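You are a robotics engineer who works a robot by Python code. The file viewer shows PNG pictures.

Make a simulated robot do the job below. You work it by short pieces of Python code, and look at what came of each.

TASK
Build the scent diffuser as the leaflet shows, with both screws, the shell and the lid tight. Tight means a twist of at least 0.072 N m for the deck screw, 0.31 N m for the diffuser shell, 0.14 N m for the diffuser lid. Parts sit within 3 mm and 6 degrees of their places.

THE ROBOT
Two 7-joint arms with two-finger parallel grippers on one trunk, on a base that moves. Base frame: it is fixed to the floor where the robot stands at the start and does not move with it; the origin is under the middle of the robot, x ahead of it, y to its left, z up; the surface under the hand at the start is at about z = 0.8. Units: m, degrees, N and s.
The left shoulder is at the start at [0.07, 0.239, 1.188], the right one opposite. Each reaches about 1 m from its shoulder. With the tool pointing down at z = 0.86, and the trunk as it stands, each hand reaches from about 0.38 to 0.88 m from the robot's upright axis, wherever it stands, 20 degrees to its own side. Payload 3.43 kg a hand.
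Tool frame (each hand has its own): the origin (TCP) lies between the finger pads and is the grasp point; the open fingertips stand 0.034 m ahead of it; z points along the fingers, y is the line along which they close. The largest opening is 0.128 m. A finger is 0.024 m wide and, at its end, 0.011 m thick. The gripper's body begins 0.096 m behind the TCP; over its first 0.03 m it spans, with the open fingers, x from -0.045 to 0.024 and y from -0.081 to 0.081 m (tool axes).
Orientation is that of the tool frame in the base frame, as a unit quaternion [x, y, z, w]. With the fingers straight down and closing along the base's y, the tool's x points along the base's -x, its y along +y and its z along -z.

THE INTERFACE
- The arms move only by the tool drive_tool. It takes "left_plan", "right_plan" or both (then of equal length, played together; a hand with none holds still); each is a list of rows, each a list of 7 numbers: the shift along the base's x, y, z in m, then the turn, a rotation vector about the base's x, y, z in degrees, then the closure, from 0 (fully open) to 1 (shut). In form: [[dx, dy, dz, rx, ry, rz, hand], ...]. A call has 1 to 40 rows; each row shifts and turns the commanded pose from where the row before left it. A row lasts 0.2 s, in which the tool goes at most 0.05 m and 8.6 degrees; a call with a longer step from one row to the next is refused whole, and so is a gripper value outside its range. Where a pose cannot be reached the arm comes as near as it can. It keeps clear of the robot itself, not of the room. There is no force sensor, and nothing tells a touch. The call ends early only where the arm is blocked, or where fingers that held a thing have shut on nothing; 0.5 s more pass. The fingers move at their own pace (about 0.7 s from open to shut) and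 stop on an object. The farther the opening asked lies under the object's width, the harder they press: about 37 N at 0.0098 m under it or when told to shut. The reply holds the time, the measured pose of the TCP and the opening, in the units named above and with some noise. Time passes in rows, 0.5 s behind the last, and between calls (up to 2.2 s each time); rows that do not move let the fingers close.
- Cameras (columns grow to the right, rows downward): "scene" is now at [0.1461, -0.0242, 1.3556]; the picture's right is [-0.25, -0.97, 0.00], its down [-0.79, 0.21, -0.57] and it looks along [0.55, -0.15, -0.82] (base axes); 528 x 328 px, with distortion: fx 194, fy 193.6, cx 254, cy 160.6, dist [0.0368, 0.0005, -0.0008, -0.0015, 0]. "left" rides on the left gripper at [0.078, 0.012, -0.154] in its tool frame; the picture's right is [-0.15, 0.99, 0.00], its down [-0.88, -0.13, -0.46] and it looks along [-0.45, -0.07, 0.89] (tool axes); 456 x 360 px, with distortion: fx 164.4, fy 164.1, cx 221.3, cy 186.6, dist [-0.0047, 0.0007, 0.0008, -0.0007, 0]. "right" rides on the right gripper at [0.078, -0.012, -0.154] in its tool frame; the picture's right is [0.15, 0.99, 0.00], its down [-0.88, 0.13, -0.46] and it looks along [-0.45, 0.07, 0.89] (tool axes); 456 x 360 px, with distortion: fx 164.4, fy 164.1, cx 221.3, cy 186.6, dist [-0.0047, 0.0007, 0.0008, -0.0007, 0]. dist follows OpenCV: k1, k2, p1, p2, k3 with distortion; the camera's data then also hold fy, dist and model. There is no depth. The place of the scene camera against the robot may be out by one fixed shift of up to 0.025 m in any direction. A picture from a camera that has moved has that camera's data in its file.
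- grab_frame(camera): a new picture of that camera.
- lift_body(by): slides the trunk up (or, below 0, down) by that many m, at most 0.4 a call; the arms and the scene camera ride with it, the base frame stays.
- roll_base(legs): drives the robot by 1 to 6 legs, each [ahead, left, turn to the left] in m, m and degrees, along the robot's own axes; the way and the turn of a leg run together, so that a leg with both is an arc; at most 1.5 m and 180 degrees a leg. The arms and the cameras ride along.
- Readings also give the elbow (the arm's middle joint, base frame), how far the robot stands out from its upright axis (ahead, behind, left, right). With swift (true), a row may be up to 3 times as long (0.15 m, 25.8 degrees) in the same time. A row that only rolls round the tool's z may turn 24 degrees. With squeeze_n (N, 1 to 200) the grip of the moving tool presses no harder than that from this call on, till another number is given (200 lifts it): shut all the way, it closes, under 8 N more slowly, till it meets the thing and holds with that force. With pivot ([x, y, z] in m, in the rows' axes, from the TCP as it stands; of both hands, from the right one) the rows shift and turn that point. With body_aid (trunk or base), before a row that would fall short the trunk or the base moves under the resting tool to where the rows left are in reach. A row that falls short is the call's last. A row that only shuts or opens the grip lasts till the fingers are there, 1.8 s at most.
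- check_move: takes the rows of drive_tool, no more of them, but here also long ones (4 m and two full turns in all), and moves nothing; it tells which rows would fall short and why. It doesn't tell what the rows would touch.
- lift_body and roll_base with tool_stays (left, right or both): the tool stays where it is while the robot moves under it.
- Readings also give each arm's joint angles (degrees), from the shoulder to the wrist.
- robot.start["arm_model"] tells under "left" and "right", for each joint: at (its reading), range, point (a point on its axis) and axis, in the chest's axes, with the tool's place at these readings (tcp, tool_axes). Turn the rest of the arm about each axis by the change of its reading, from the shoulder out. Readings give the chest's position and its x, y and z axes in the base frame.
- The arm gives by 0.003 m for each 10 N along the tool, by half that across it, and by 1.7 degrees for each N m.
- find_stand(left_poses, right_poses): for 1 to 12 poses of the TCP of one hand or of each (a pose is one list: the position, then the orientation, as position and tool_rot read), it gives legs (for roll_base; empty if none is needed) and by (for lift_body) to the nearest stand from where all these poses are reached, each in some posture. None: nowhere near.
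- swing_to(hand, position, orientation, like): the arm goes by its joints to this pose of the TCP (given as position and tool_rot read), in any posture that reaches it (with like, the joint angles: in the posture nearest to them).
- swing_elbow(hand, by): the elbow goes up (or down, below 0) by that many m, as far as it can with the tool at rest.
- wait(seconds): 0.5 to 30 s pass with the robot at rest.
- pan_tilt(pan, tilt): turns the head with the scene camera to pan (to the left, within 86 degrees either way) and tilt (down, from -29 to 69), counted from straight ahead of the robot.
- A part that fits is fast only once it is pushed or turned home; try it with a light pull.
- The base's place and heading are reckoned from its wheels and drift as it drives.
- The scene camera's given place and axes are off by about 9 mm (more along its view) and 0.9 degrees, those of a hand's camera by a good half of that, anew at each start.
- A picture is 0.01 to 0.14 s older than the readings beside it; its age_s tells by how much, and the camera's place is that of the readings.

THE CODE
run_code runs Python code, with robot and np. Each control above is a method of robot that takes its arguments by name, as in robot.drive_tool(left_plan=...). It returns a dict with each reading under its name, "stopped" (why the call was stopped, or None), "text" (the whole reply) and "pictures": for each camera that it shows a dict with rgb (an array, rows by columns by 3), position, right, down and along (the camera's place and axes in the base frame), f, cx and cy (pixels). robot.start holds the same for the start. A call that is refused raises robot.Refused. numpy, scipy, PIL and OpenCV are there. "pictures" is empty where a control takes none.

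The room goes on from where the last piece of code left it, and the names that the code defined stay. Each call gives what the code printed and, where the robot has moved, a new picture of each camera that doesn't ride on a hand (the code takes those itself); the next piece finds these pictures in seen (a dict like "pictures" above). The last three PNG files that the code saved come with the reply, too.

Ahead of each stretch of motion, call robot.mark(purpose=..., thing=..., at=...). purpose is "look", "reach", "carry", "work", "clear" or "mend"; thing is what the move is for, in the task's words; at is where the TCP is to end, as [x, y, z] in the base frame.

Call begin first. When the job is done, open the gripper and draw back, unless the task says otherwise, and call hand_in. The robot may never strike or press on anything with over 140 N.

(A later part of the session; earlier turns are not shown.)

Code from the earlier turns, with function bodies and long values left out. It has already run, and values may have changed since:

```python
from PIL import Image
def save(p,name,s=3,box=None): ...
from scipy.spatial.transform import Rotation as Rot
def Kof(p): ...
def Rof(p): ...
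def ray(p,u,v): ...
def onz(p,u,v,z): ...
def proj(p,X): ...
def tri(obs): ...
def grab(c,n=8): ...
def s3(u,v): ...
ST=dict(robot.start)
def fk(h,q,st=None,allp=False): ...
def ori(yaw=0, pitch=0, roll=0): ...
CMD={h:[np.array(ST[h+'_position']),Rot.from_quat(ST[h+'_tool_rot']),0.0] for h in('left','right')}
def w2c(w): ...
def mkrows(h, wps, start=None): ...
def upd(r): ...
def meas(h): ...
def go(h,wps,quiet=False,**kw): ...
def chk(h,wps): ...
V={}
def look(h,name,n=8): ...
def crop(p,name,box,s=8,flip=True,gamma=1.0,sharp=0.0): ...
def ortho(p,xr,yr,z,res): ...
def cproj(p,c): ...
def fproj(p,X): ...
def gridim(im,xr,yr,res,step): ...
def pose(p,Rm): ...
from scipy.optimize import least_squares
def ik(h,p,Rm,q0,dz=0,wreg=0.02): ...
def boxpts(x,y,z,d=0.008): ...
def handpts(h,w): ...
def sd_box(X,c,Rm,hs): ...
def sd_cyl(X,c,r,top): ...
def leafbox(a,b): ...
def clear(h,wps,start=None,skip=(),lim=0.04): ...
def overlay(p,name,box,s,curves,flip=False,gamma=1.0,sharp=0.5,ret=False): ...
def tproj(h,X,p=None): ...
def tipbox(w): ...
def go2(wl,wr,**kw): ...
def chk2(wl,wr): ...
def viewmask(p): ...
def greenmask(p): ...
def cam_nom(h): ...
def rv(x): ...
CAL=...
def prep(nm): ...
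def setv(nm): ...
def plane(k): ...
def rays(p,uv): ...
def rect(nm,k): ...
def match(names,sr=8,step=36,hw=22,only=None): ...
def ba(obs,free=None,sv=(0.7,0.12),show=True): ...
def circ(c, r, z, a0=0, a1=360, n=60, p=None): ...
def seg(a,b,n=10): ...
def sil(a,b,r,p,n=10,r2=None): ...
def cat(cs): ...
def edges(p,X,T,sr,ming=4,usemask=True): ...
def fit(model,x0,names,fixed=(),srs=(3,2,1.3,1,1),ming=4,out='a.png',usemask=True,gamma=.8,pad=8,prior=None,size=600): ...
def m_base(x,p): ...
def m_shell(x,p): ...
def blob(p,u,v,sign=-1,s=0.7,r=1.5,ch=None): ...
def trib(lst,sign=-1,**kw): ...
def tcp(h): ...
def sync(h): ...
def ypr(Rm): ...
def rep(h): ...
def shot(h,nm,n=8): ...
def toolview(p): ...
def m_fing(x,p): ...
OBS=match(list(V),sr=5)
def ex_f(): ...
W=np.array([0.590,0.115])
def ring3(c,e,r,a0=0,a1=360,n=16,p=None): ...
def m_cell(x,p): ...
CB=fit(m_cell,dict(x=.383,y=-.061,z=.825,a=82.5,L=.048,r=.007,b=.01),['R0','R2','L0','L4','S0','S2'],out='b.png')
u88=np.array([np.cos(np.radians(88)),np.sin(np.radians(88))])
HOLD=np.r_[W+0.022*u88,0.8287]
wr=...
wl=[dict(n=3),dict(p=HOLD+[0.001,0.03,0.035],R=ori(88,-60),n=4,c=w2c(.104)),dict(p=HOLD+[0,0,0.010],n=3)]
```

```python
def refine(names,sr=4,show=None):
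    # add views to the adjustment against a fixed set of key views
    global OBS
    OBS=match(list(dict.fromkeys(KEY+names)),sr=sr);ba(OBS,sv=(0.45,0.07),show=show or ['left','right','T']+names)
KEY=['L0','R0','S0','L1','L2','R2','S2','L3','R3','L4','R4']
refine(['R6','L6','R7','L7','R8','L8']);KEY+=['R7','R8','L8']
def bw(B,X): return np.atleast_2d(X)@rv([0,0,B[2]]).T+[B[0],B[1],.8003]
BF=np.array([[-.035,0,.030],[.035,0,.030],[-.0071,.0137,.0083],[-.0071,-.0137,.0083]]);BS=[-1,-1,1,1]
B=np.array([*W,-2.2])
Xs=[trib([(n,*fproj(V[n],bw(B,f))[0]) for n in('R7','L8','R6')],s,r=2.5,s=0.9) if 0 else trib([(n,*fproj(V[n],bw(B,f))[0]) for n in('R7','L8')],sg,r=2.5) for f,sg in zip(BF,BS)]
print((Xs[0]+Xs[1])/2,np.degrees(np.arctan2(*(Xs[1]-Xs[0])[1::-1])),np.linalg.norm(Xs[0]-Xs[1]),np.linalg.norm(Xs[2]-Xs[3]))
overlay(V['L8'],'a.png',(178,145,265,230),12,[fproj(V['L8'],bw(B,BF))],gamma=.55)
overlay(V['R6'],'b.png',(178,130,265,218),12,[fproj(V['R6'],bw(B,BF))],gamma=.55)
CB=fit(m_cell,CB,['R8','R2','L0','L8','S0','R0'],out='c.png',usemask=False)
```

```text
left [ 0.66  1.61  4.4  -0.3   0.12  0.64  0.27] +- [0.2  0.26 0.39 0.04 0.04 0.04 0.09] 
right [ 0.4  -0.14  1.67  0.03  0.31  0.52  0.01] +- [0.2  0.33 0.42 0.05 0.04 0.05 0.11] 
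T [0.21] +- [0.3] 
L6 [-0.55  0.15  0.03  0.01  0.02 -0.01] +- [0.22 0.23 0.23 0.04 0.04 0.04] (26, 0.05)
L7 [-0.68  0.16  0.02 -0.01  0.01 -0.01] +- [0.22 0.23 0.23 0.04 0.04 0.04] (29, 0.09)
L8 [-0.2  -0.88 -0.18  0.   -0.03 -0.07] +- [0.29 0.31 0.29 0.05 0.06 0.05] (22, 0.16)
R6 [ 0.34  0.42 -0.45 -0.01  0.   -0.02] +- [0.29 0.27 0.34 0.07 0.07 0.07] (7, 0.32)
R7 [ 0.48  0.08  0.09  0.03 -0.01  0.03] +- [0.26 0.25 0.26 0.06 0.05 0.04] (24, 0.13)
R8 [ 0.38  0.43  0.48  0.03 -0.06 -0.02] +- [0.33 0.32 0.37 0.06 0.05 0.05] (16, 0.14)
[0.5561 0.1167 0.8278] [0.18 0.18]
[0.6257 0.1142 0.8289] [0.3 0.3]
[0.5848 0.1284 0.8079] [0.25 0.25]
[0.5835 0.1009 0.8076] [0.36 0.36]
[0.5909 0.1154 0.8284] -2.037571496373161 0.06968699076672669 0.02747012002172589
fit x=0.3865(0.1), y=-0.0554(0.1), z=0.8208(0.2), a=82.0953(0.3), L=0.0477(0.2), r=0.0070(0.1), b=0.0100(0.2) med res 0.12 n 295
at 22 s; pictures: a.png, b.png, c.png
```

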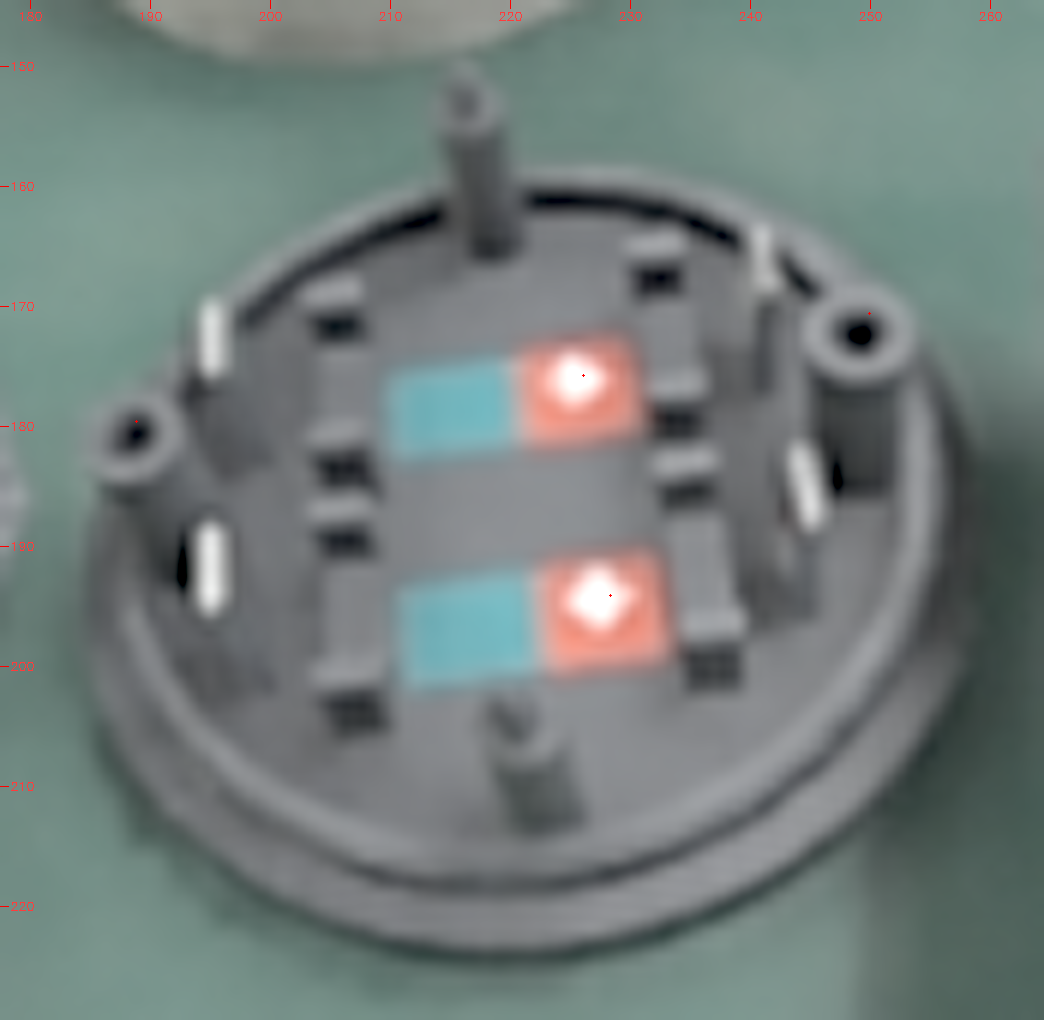

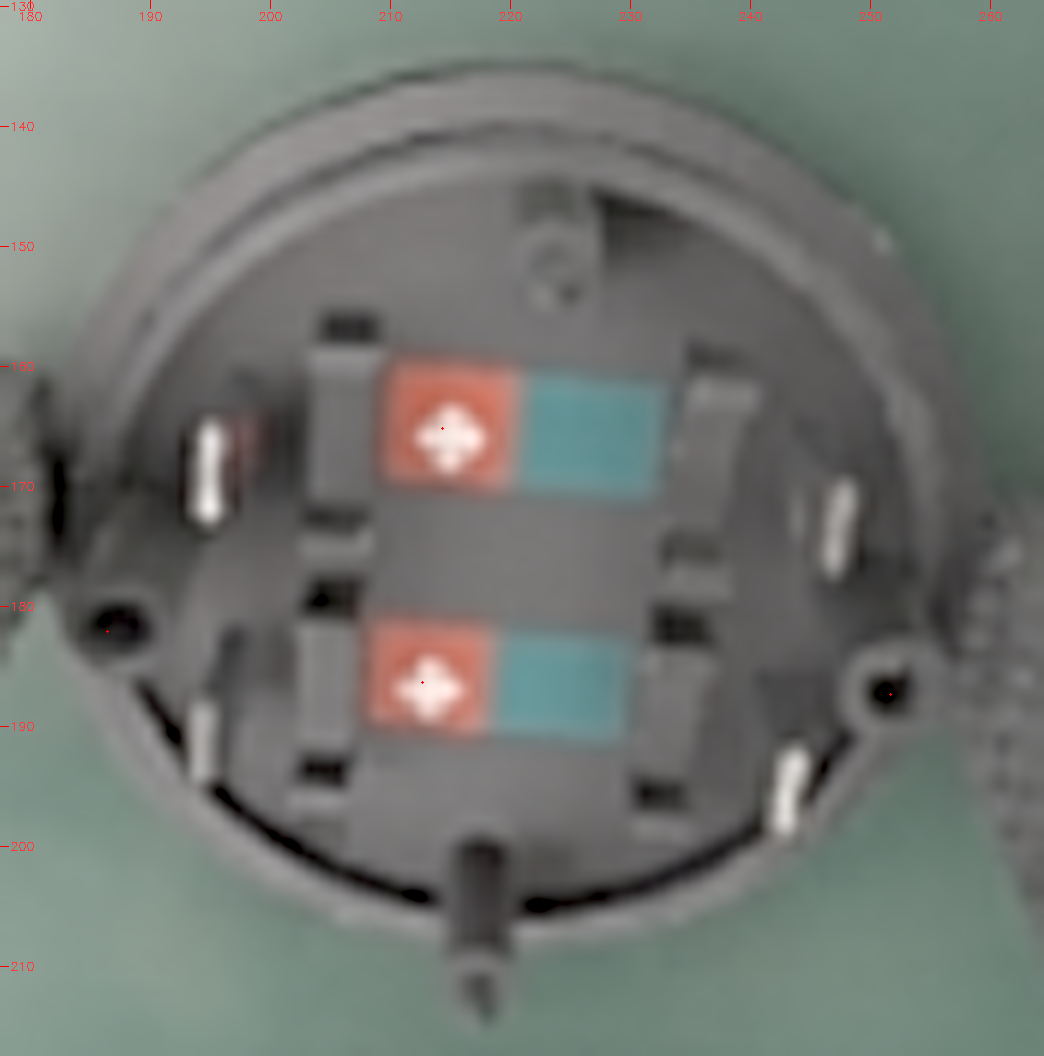

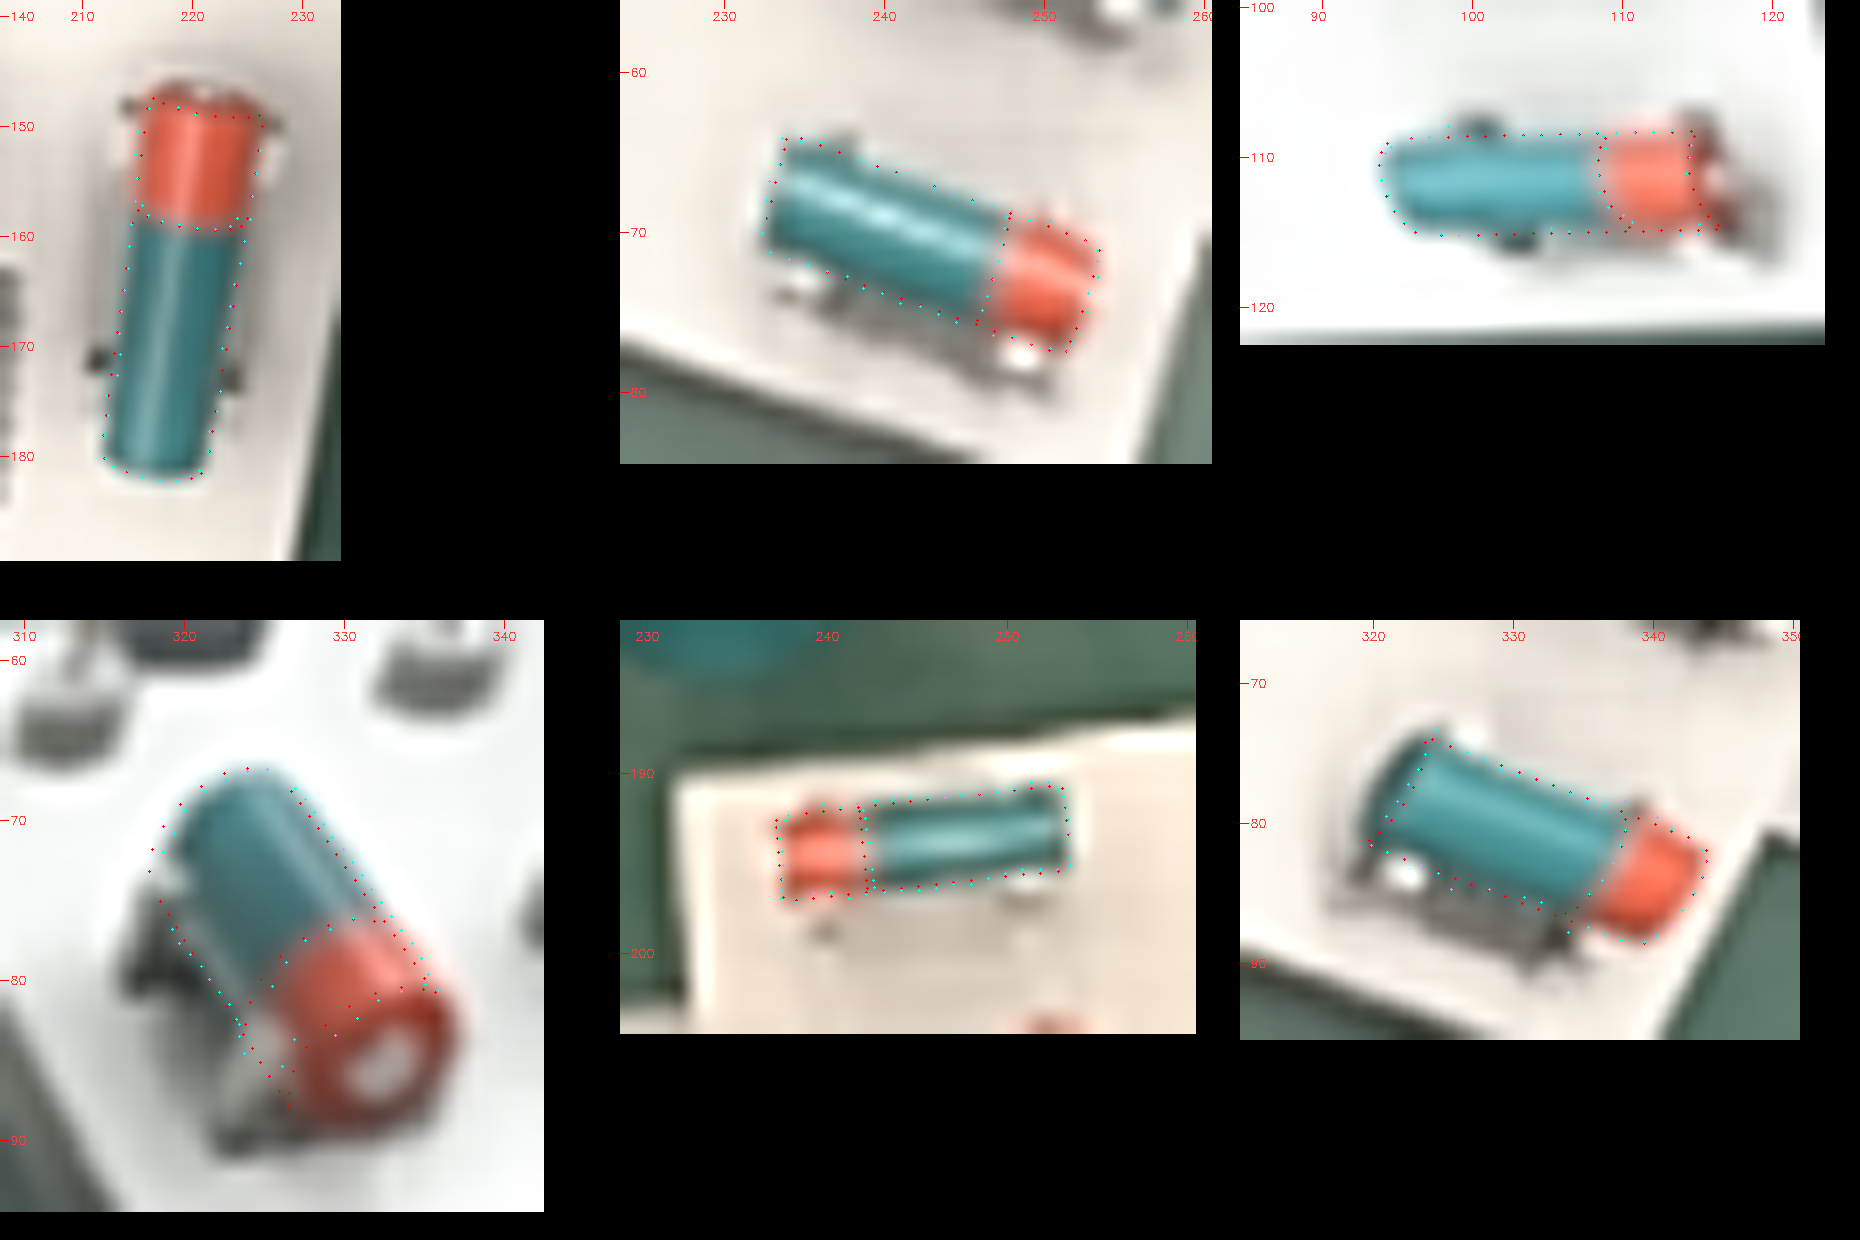

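```python
def inbase(p,B,d=np.zeros(3)):
    q=dict(p);Rb=rv([0,0,B[2]]);q['position']=Rb.T@(p['position']+d-[B[0],B[1],.8003]);q['right'],q['down'],q['along']=(Rb.T@Rof(p)).T;return q
B0=np.array([.7408,-.0008,82.9]);B=np.array([.5909,.1154,-2.1])
FO={'hA':(-1,dict(R4=(193.3,166.7),L3=(33.2,21.7),L8=(249,172.3),R6=(187.4,181.6),R3=(210.7,177))),
'hB':(-1,dict(R4=(244.7,171),L3=(52,60),L8=(188.8,180.7),R6=(251.2,187.1),R3=(244,179.8),L1=(58.7,107))),
'p1':(1,dict(R4=(215,155.4),L3=(58.8,42.6),L8=(227.4,194.4),R6=(215,166),R3=(224.2,168.8),L1=(28.5,95))),
'p2':(1,dict(R4=(213.5,172.8),L3=(47,48.7),L8=(225.3,176),R6=(213.3,187),R3=(223,180.3),L1=(44,104))),
'c1+':(1,dict(R4=(199.2,156.3),L8=(244.7,184.8),R6=(195,169))),'c1-':(1,dict(R4=(240.6,160.3),L8=(195,191.8),R6=(247.5,173.6),L3=(58.2,54.2))),
'c2+':(1,dict(R4=(198.6,175.3),L8=(241,166),R6=(194.3,191.2))),'c2-':(1,dict(R4=(237.5,178.6),L8=(195.1,172.8),R6=(243.3,195.3),L3=(45.7,60.3)))}
fo=[(k,n,*(blob(V[n],*uv,sg) if k[0]!='c' else uv)) for k,(sg,d) in FO.items() for n,uv in d.items()]
fo+=[('pinF','L8',216,149.8),('pinF','R6',217.7,214),('pinF','L1',58.2,122),('pinF','L3',23.5,48.3),('pinN','L8',220,202.7),('pinN','R6',223.7,154.3),('shF','L8',216.4,153.2),('shF','R6',217.4,211),('shN','L8',221,205.8),('shN','R6',223.6,151.5),('shN','R4',221.8,142.6),('shN','L1',16.5,96.8),('pinN','L1',17.5,101.2),
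('k1','L8',237,196.3),('k1','R6',206.4,159.2),('k2','L8',234.6,183),('k2','R6',205.6,174.8),('k3','L8',206.4,200.3),('k3','R6',237.8,162.5),('k4','L8',205.9,186.7),('k4','R6',235.6,177.8)]
ks=list(dict.fromkeys(o[0] for o in fo));ns=['R4','L3','R3','L1','L8','R6'];Bv=lambda n:B if n in('L8','R6') else B0
X0=np.array([tri([(inbase(V[n],Bv(n)),u,v) for k2,n,u,v in fo if k2==k])[0] for k in ks])
def f(v):
    X=v[:X0.size].reshape(-1,3);D=v[X0.size:].reshape(-1,3);q={n:inbase(V[n],Bv(n),d) for n,d in zip(ns,D)}
    return np.r_[np.concatenate([(fproj(q[n],X[ks.index(k)])[0]-(u,w))/(.15 if k[0] in'hp' and len(k)==2 else .4) for k,n,u,w in fo]),D.ravel()/.0004,(X[0]+X[1])[:2]/.0001]
s=least_squares(f,np.r_[X0.ravel(),np.zeros(18)],x_scale=1e-3);BM=dict(zip(ks,s.x[:X0.size].reshape(-1,3)))
for k in ks: print(k,(BM[k]*1e3).round(1))
print((s.x[X0.size:].reshape(-1,3)*1e3).round(1),np.sqrt(np.mean(s.fun**2)))
```

```text
hA [-34.4   0.2  29.3]
hB [34.4 -0.2 29.2]
p1 [-6.8 12.4  8.2]
p2 [ -7.1 -15.2   7.7]
c1+ [-27.5  14.4  27. ]
c1- [27.8 13.7 26.2]
c2+ [-27.7 -12.8  26.1]
c2- [ 27.5 -13.1  26.4]
pinF [ -0.  -36.8  33.9]
pinN [ 0.2 35.6 35.8]
shF [ -0.5 -31.6  34.2]
shN [ 0.1 36.  29. ]
k1 [-17.1  24.1  21.3]
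k2 [-16.9   6.   20.5]
k3 [16.7 23.2 20.3]
k4 [16.6  5.3 20.4]
[[ 0.1 -0.1 -0.2]
 [-0.2 -0.1 -0.1]
 [-0.  -0.  -0.2]
 [-0.1  0.3 -0.2]
 [ 0.1 -0.9 -0.1]
 [-0.1  0.6  0.8]] 0.9055791328048909
at 22 s; pictures: none, as the robot has not moved
```

```python
HOLD=np.r_[B[:2]+0.022*u88,0.8285]
CMD['left']=[V['L8']['tcp'],Rot.from_matrix(V['L8']['Rt']),CMD['left'][2]];CMD['right']=[V['R8']['tcp'],Rot.from_matrix(V['R8']['Rt']),CMD['right'][2]]
go2([dict(p=HOLD,R=ori(88,-60),n=3)],[dict(p=[0.3866,-0.0547,0.8508],R=ori(-97.6),n=3)])
go2([dict(c=1,n=1)],[dict(c=1,n=1)],squeeze_n=25)
shot('right','R9');shot('left','L9')
overlay(V['L9'],'a.png',(160,135,280,230),9,[fproj(V['L9'],bw(B,[BM[k] for k in ks[:8]]))],gamma=.55)
x=fit(m_cell,CB,['R9','L9'],fixed=('L','r','b'),out='c.png',usemask=False)
```

```text
left t 23.1 pos [0.5921 0.139  0.8288] err mm [0.4 1.6 0.3] [-0.6 -0.1 -2.1] rot err [-0.18 -0.05  0.09] w 0.1049 q [41.1, 24.2, -56.8, 85.1, -84.2, 53.9, -61.8] stopped None
right t 23.1 pos [ 0.3864 -0.054   0.8494] err mm [-0.2  0.7 -1.4] [-0.2  0.3 -0.8] rot err [-0.2   0.17 -0.07] w 0.0297 q [59.5, 53.4, -85.6, 137.0, -117.1, 89.6, 0.5] stopped None
left t 24.1 pos [0.5921 0.1391 0.8288] err mm [0.4 1.7 0.3] [-0.5  0.  -2.1] rot err [-0.13  0.01  0.13] w 0.0921 q [41.1, 24.2, -56.9, 85.1, -84.3, 53.9, -61.6] stopped None
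right t 24.1 pos [ 0.3865 -0.0537  0.8494] err mm [-0.1  1.  -1.4] [ 0.   0.5 -0.7] rot err [-0.11  0.2  -0.06] w 0.0129 q [59.5, 53.5, -85.5, 136.9, -117.1, 89.5, 0.4] stopped None
fit x=0.3875(0.1), y=-0.0536(0.2), z=0.8230(0.2), a=84.9744(0.4) med res 0.16 n 73
at 24 s; pictures: scene, a.png, c.png
```

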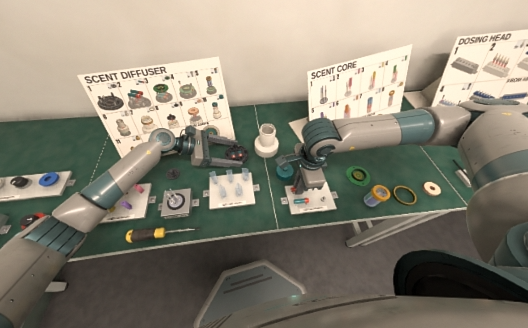

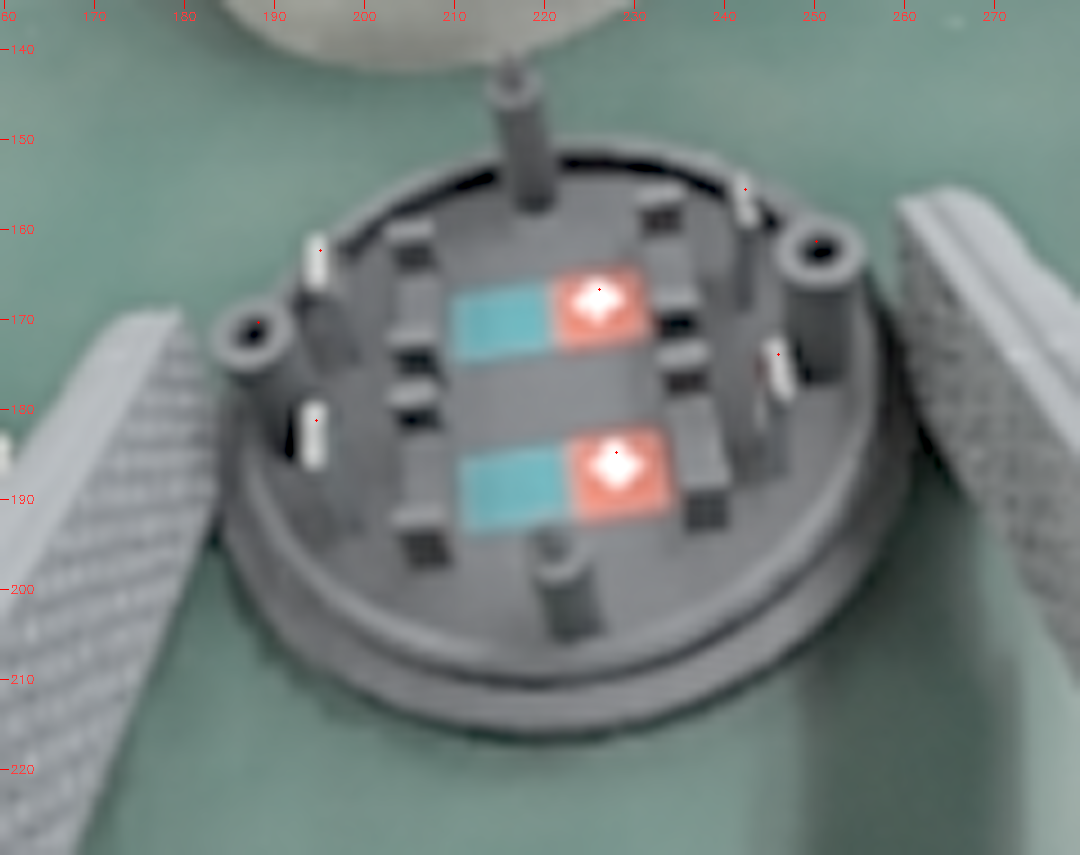

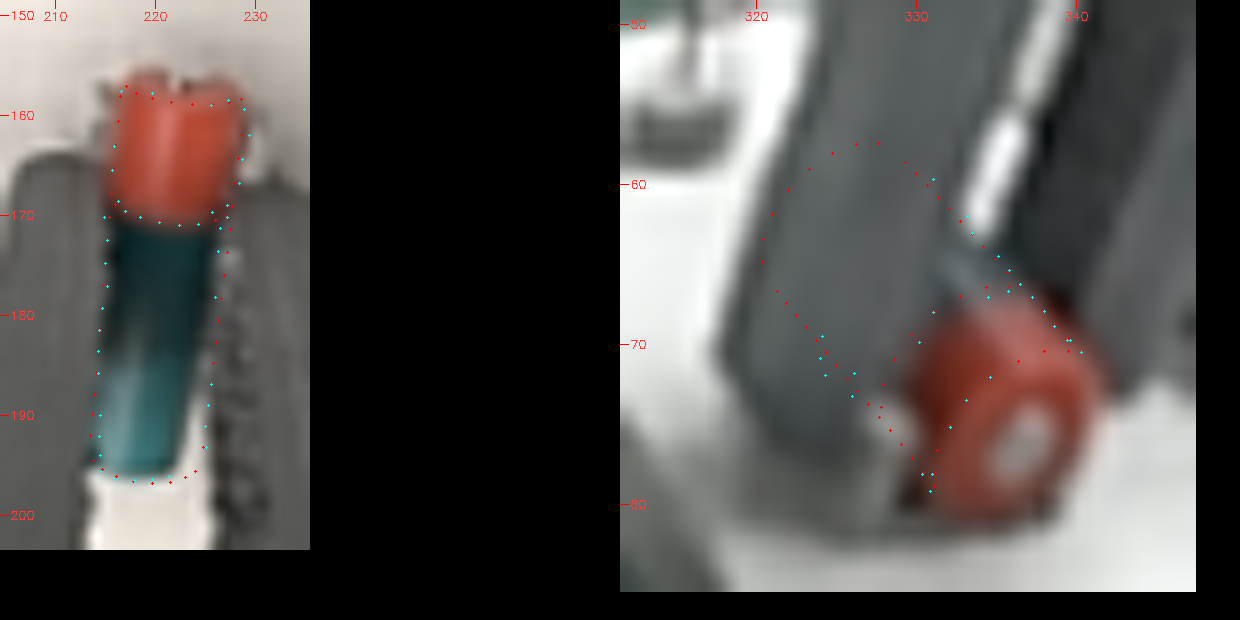

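```python
from scipy.spatial import cKDTree
def handpts(h,w):
    o={}
    o['finger']=np.vstack([boxpts((-.012,.012),(w/2,w/2+.011),(0,.034),.004)*[1,k,1] for k in(1,-1)]+[boxpts((-.015,.015),(w/2,w/2+.017),(-.096,0))*[1,k,1] for k in(1,-1)])
    yy=max(.072,w/2+.017)
    o['body']=np.vstack([boxpts((-.024,.024),(-yy,yy),(-.126,-.096)),boxpts((-.028,.028),(-.072,.072),(-.165,-.115)),boxpts((-.05,0),(-.045,.045),(-.175,-.115))])
    a=np.linspace(0,2*np.pi,24);o['wrist']=np.vstack([np.c_[r_*np.cos(a),r_*np.sin(a),a*0+z] for z in np.arange(-.29,-.16,.01) for r_ in[.056 if z<-.195 else .04]])
    t,Rc=cam_nom(h);o['cam']=boxpts((-.018,.018),(-.018,.018),(-.035,.003))@Rc.T+t
    return o
def handcloud(h,s=None):
    p,Rm,c=s or CMD[h];w=ST[h+'_width'] if s is None else .128*(1-c);return Rm.apply(np.vstack(list(handpts(h,w).values())))+p
def hh(h,wps,other=None):
    o='left' if h=='right' else 'right';T=cKDTree(handcloud(o,other));rows,e=mkrows(h,wps);p,Rc,c=CMD[h];out=[]
    for r_ in rows:
        p=p+r_[:3];Rc=Rot.from_rotvec(np.radians(r_[3:6]))*Rc;out.append(T.query(handcloud(h,[p,Rc,r_[6] if r_[6]<.99 else w2c(ST[h+'_width'])]))[0].min())
    print('hand-hand',np.round(out,3))
sync('right')
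bay2=bw(B,[0,-.0136,0])[0];bay1=bw(B,[0,.0136,0])[0]
p0=CMD['right'][0]
wr=[dict(p=p0+[0,0,.02],n=2),dict(p=p0+[0.01,0.01,.09],R=ori(-90),n=2),dict(p=[0.555,0.085,0.97],R=ori(-18),n=9),dict(p=[*bay2[:2],0.92],R=ori(-2.1),n=2),dict(p=[*bay2[:2],0.873],n=3)]
clear('right',wr);hh('right',wr+[dict(p=[*bay1[:2],0.848])]);chk('right',wr)
robot.mark(purpose='carry',thing='first cell',at=[*bay2[:2],0.849])
go('right',wr)
shot('right','R10');shot('left','L10')
for nm,o in(('R10','a.png'),('L10','b.png')): overlay(V[nm],o,(160,115,280,225),9,[fproj(V[nm],bw(B,[BM[k] for k in ks[:8]]))],gamma=.55)
```

```text
right 18 rows; near: {'lid': (0.03, 'finger', 0), 'tray': (-0.015, 'finger', 0), 'table': (0.02, 'finger', 0)}
hand-hand [0.194 0.196 0.194 0.199 0.18  0.163 0.147 0.134 0.123 0.111 0.104 0.099
 0.095 0.072 0.052 0.044 0.038 0.035 0.013]
18 every row is in reach
right t 28.1 pos [0.5916 0.1027 0.8726] err mm [ 1.2  0.9 -0.4] [ 1.2 -0.  -1. ] rot err [0.2  0.05 0.15] w 0.0129 q [74.2, 25.0, -88.2, 97.5, -104.9, 86.7, -105.5] stopped None
at 28 s; pictures: scene, a.png, b.png
```

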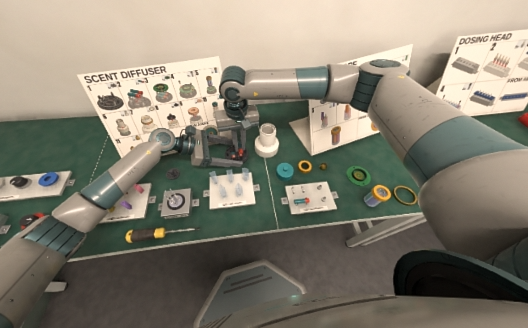

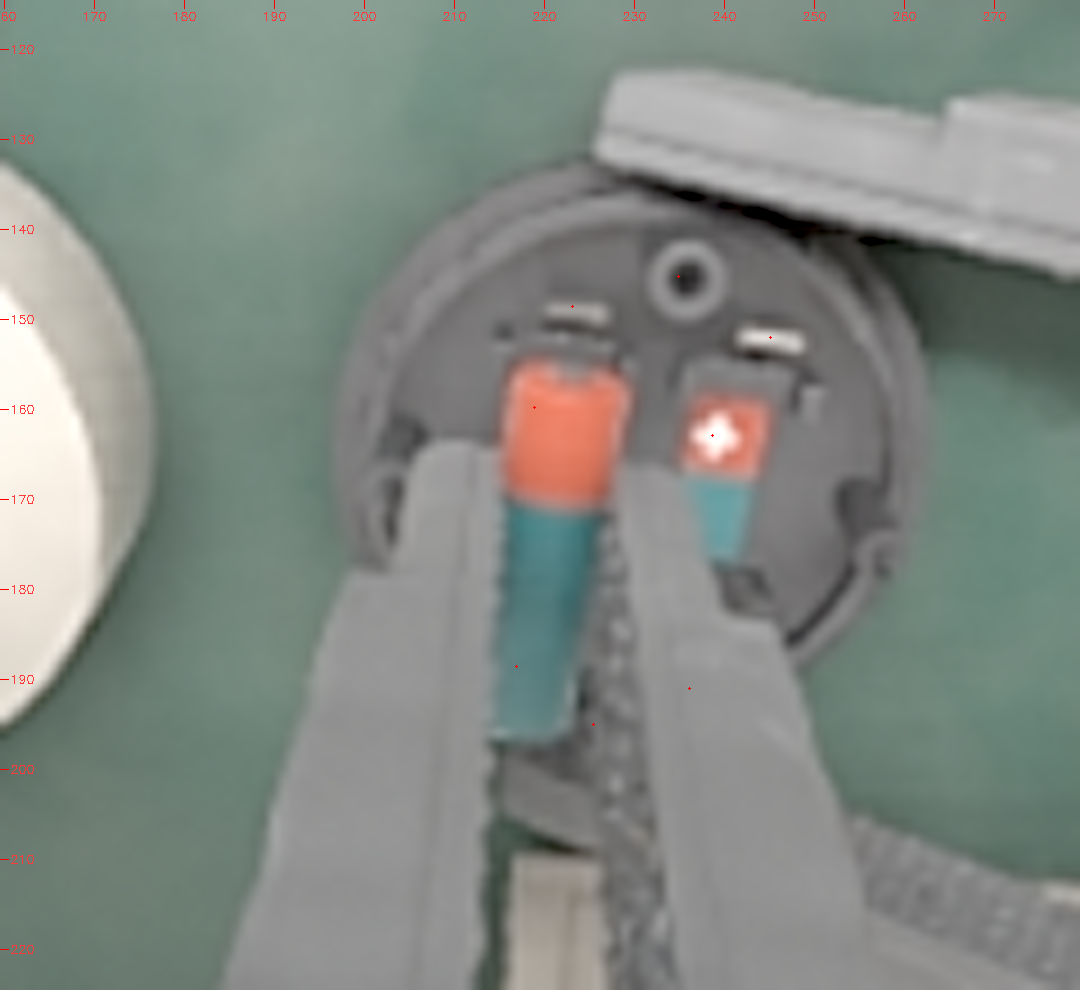

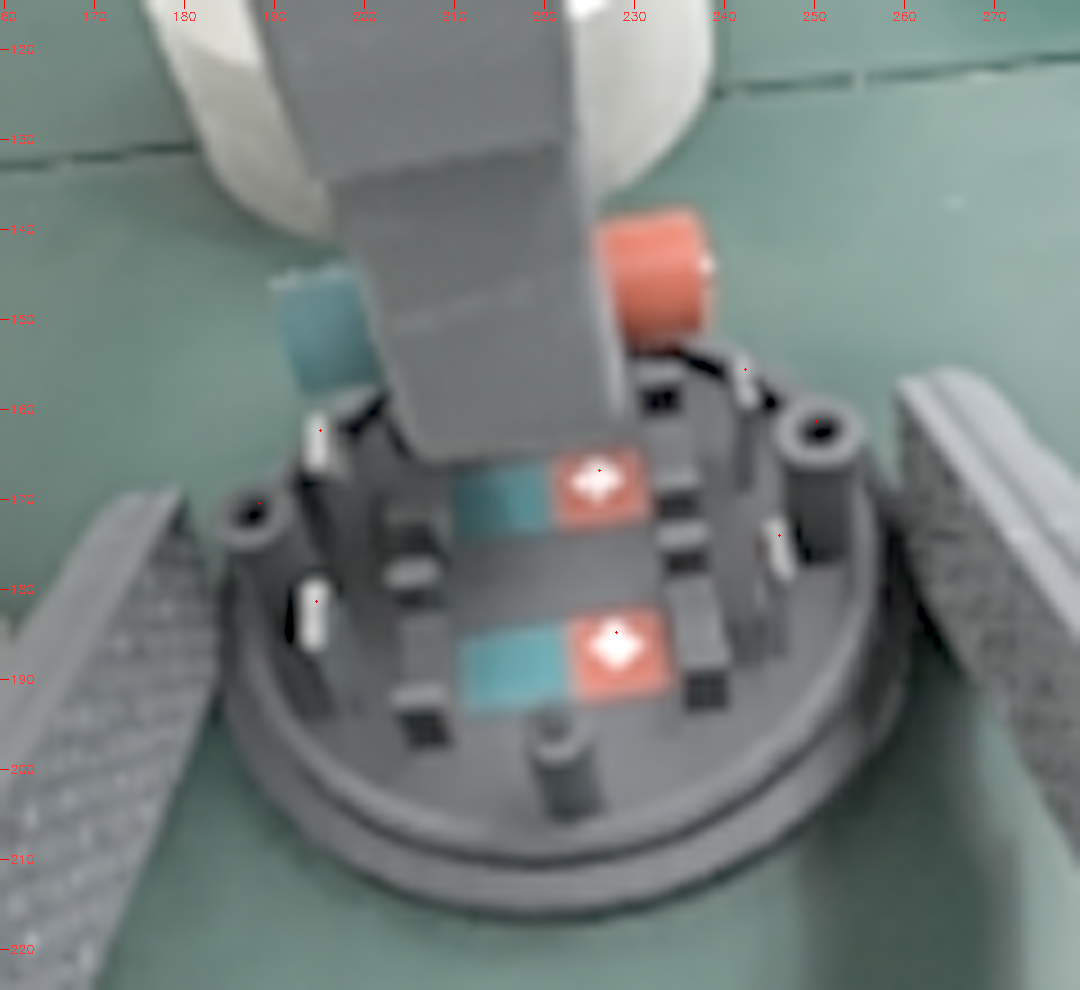

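```python
def reg(nm,obs,sp=1.0,show=True):
    # obs: (world point,u,v,sigma px); shifts the view so they match
    p=V[nm];X=np.array([o[0] for o in obs]);uv=np.array([o[1:3] for o in obs]);sg=np.array([o[3] for o in obs])
    def f(d): CAL[nm]=d.copy();setv(nm);return np.r_[((fproj(p,X)-uv)/sg[:,None]).ravel(),d/([sp]*3+[.1]*3)]
    s=least_squares(f,np.zeros(6),diff_step=None,x_scale=1.);f(s.x)
    if show: print('reg',nm,s.x.round(2),'res px',(fproj(p,X)-uv).round(2).ravel(),'tcp',p['tcp'])
def regb(nm,keys,off=(0,0),**kw):
    p=V[nm];CAL[nm]=np.zeros(6);setv(nm);o=[]
    for k in keys:
        X=bw(B,BM[k])[0];uv=fproj(p,X)[0]+off;o.append((X,*blob(p,*uv,-1 if k[0]=='h' else 1,r=2,s=1.0 if k[0]=='h' else 1.4),.15))
    reg(nm,o,**kw)
def tob(X): return (np.array(X)-[B[0],B[1],.8003])@rv([0,0,B[2]])*1e3
regb('L10',['hA','hB','p1','p2'],(0,1));regb('R10',['hA','p1'])
def m_cellg(x,p):
    c=np.array([x['x'],x['y'],x['z']]);a=np.radians(x['a']);b=np.radians(x.get('at',0));e=np.array([np.cos(a)*np.cos(b),np.sin(a)*np.cos(b),np.sin(b)]);L=x['L']/2;r=x['r']
    if p['hand']=='left': return sil(c+e*.0165,c+e*.022,r,p,6)+sil(c-e*.0165,c-e*.022,r,p,6)+[ring3(c+k*e*L,e,r,-55,55,8,p) for k in(1,-1)]
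    k=np.sign((p['position']-c)@e)
    return sil(c+k*e*.016,c+k*e*.022,r,p,8)+[ring3(c+e*t,e,r,-40,40,8,p) for t in(x['b'],-k*L)]
t=V['R10']['tcp']
x=fit(m_cellg,dict(CB,x=t[0]+.0012,y=t[1],z=t[2]-.029,a=177.9,at=0,L=.048),['R10','L10'],fixed=('r',),srs=(1.5,1,1),usemask=False)
cc=np.array([x['x'],x['y'],x['z']]);print('cell in base',tob(cc),'tcp in base',tob(t))
S=shot('scene','S10',4);overlay(S,'b.png',(170,70,290,180),8,[],gamma=.8)
```

```text
reg L10 [-0.25 -2.73 -1.57 -0.02  0.03  0.01] res px [-0.21  0.05  0.16  0.08 -0.03 -0.03  0.1  -0.17] tcp [0.5919 0.1363 0.8272]
reg R10 [-0.25 -1.1   0.25  0.02 -0.01  0.03] res px [-0.18 -0.09  0.18  0.09] tcp [0.5914 0.1016 0.8728]
fit x=0.5920(0.1), y=0.1026(0.4), z=0.8452(0.4), a=180.0933(1.3), L=0.0469(0.4), b=0.0100(0.2), at=-2.2573(1.2) med res 0.11 n 75
cell in base [  1.5434 -12.7385  44.9088] tcp in base [  0.9607 -13.8021  72.5119]
at 28 s; pictures: a.png, b.png
```

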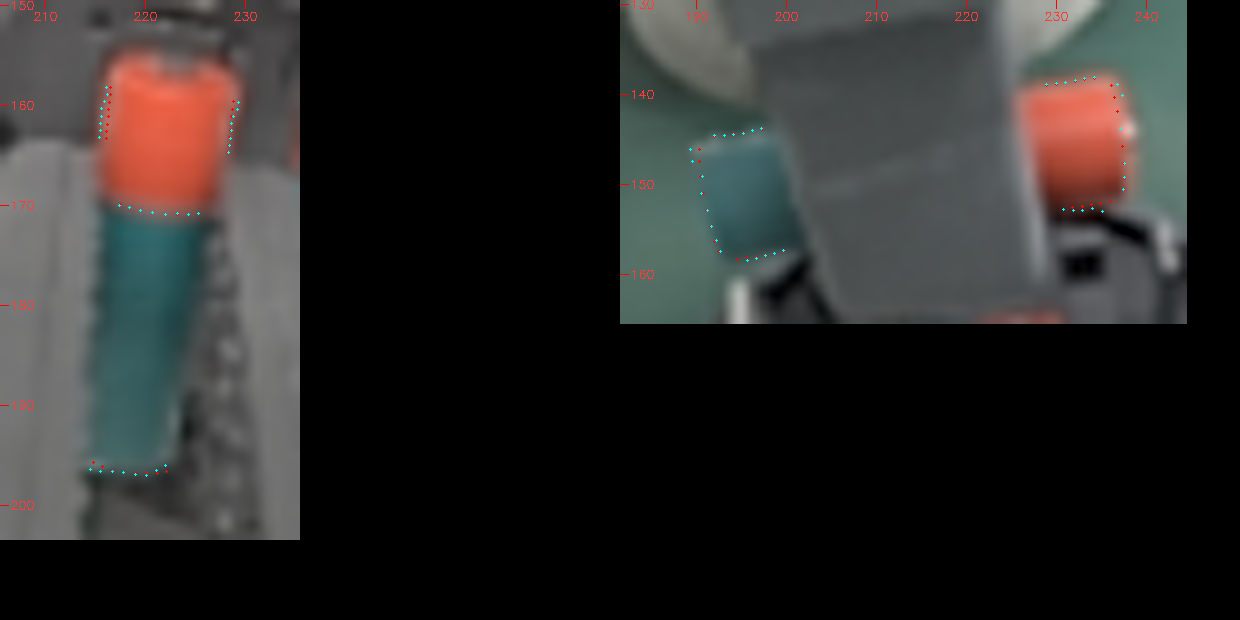

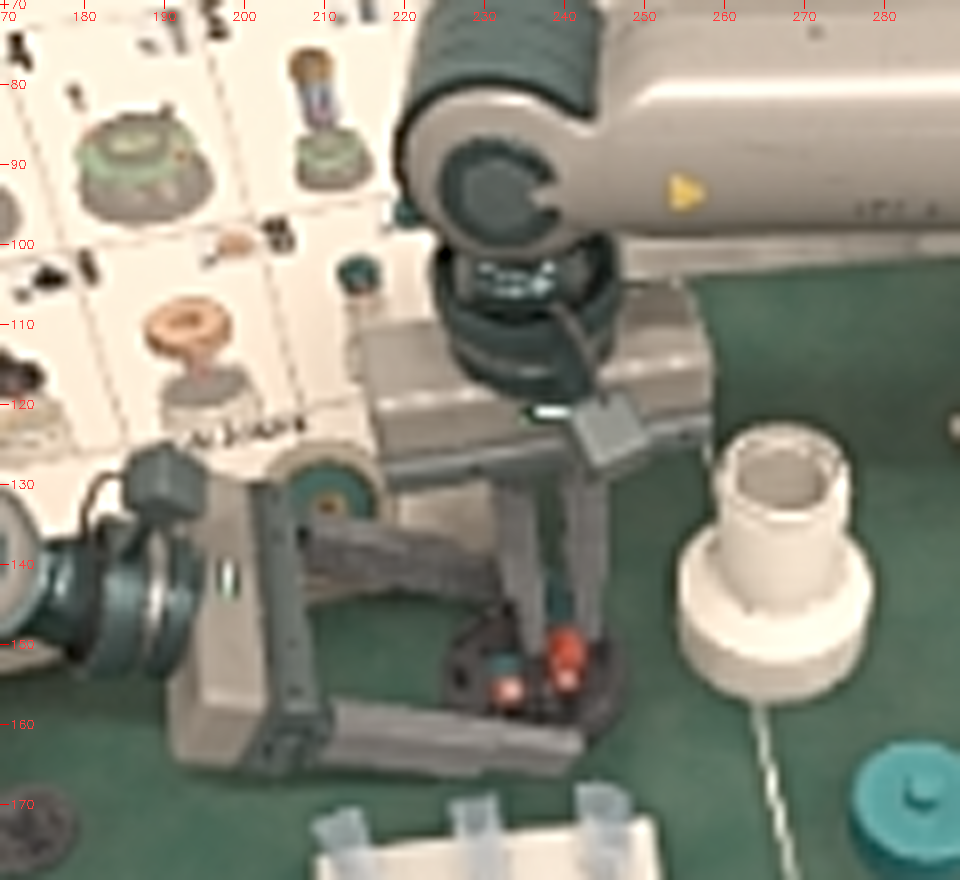

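```python
def setp(h,nm): CMD[h][0]=V[nm]['tcp'].copy()
setp('right','R10');tg=CMD['right'][0]+[-.0008,-.0002,0]
go('right',[dict(p=[*tg[:2],.865],n=2),dict(p=[*tg[:2],.846],n=5)])
shot('right','R11');shot('left','L11')
regb('L11',['hA','hB'],(0,1));regb('R11',['hA','p1'])
def two(a,b,box=(160,115,280,225),pts=None,out='a.png',s=7,gamma=.55):
    Image.fromarray(np.hstack([overlay(V[nm],None,box,s,[fproj(V[nm],x) for x in (pts or [])],gamma=gamma,ret=True) for nm in(a,b)])).save(out)
two('R11','L11');print(tob(V['R11']['tcp']))
```

```text
right t 29.8 pos [0.5905 0.1017 0.8635] err mm [-0.   0.3 17.5] [-1.2  1.8 18.1] rot err [-1.1  -0.32  0.11] w 0.013 q [73.6, 24.2, -89.1, 96.5, -106.2, 86.8, -105.4] stopped None
reg L11 [-0.24 -2.89 -1.93  0.01  0.03  0.02] res px [-0.21 -0.06  0.22  0.03] tcp [0.5918 0.1362 0.8268]
reg R11 [-0.66 -0.08 -0.35  0.03  0.02  0.06] res px [-0.24  0.08  0.28 -0.11] tcp [0.5899 0.1016 0.8632]
[ -0.5246 -13.8528  62.853 ]
at 30 s; pictures: scene, a.png
```

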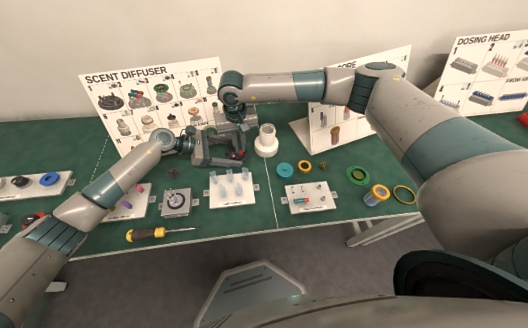

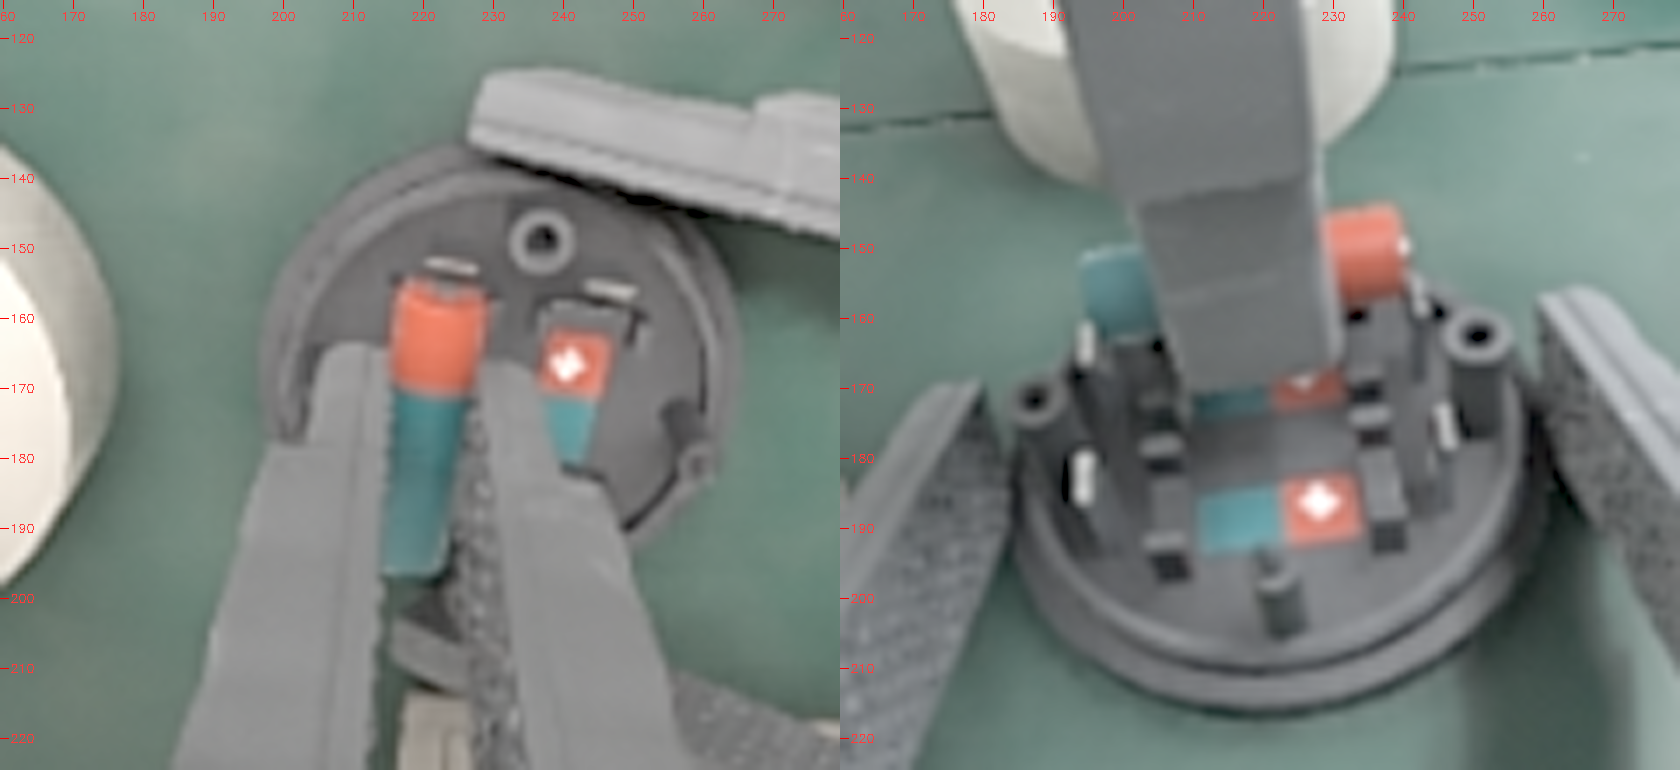

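```python
robot.mark(purpose='mend',thing='first cell',at=[0.5905,0.1038,0.866])
c=CMD['right'][0].copy()
go('right',[dict(p=[c[0],c[1],.864],n=2),dict(p=[c[0],c[1]+.0024,.866],n=1)])
shot('right','R12');shot('left','L12')
regb('L12',['hA','hB','p1'],(0,1));regb('R12',['hA','p1'])
two('R12','L12',pts=[bw(B,circ((0,-.0345),.0033,.029)[0]),bw(B,circ((0,.0355),.0033,.029)[0])]);print(tob(V['R12']['tcp']))
two('R10','L9',pts=[bw(B,circ((0,-.0345),.0033,.029,n=12)[0]),bw(B,circ((0,.0355),.0033,.029,n=12)[0])],out='b.png')
```

```text
right t 30.9 pos [0.5898 0.1056 0.8662] err mm [-0.7  1.8  0.2] [-1.3  1.4 -0.2] rot err [0.35 0.01 0.21] w 0.0129 q [73.7, 24.7, -88.6, 97.3, -105.4, 86.3, -105.3] stopped None
reg L12 [-0.36 -3.51 -2.28  0.01  0.02  0.02] res px [-0.19 -0.04  0.28  0.04 -0.08 -0.05] tcp [0.5918 0.1359 0.8265]
reg R12 [-0.24 -1.19 -0.3   0.    0.01  0.03] res px [-0.13  0.04  0.11 -0.06] tcp [0.5896 0.1044 0.8659]
[ -0.9211 -11.0715  65.6373]
at 31 s; pictures: scene, a.png, b.png
```

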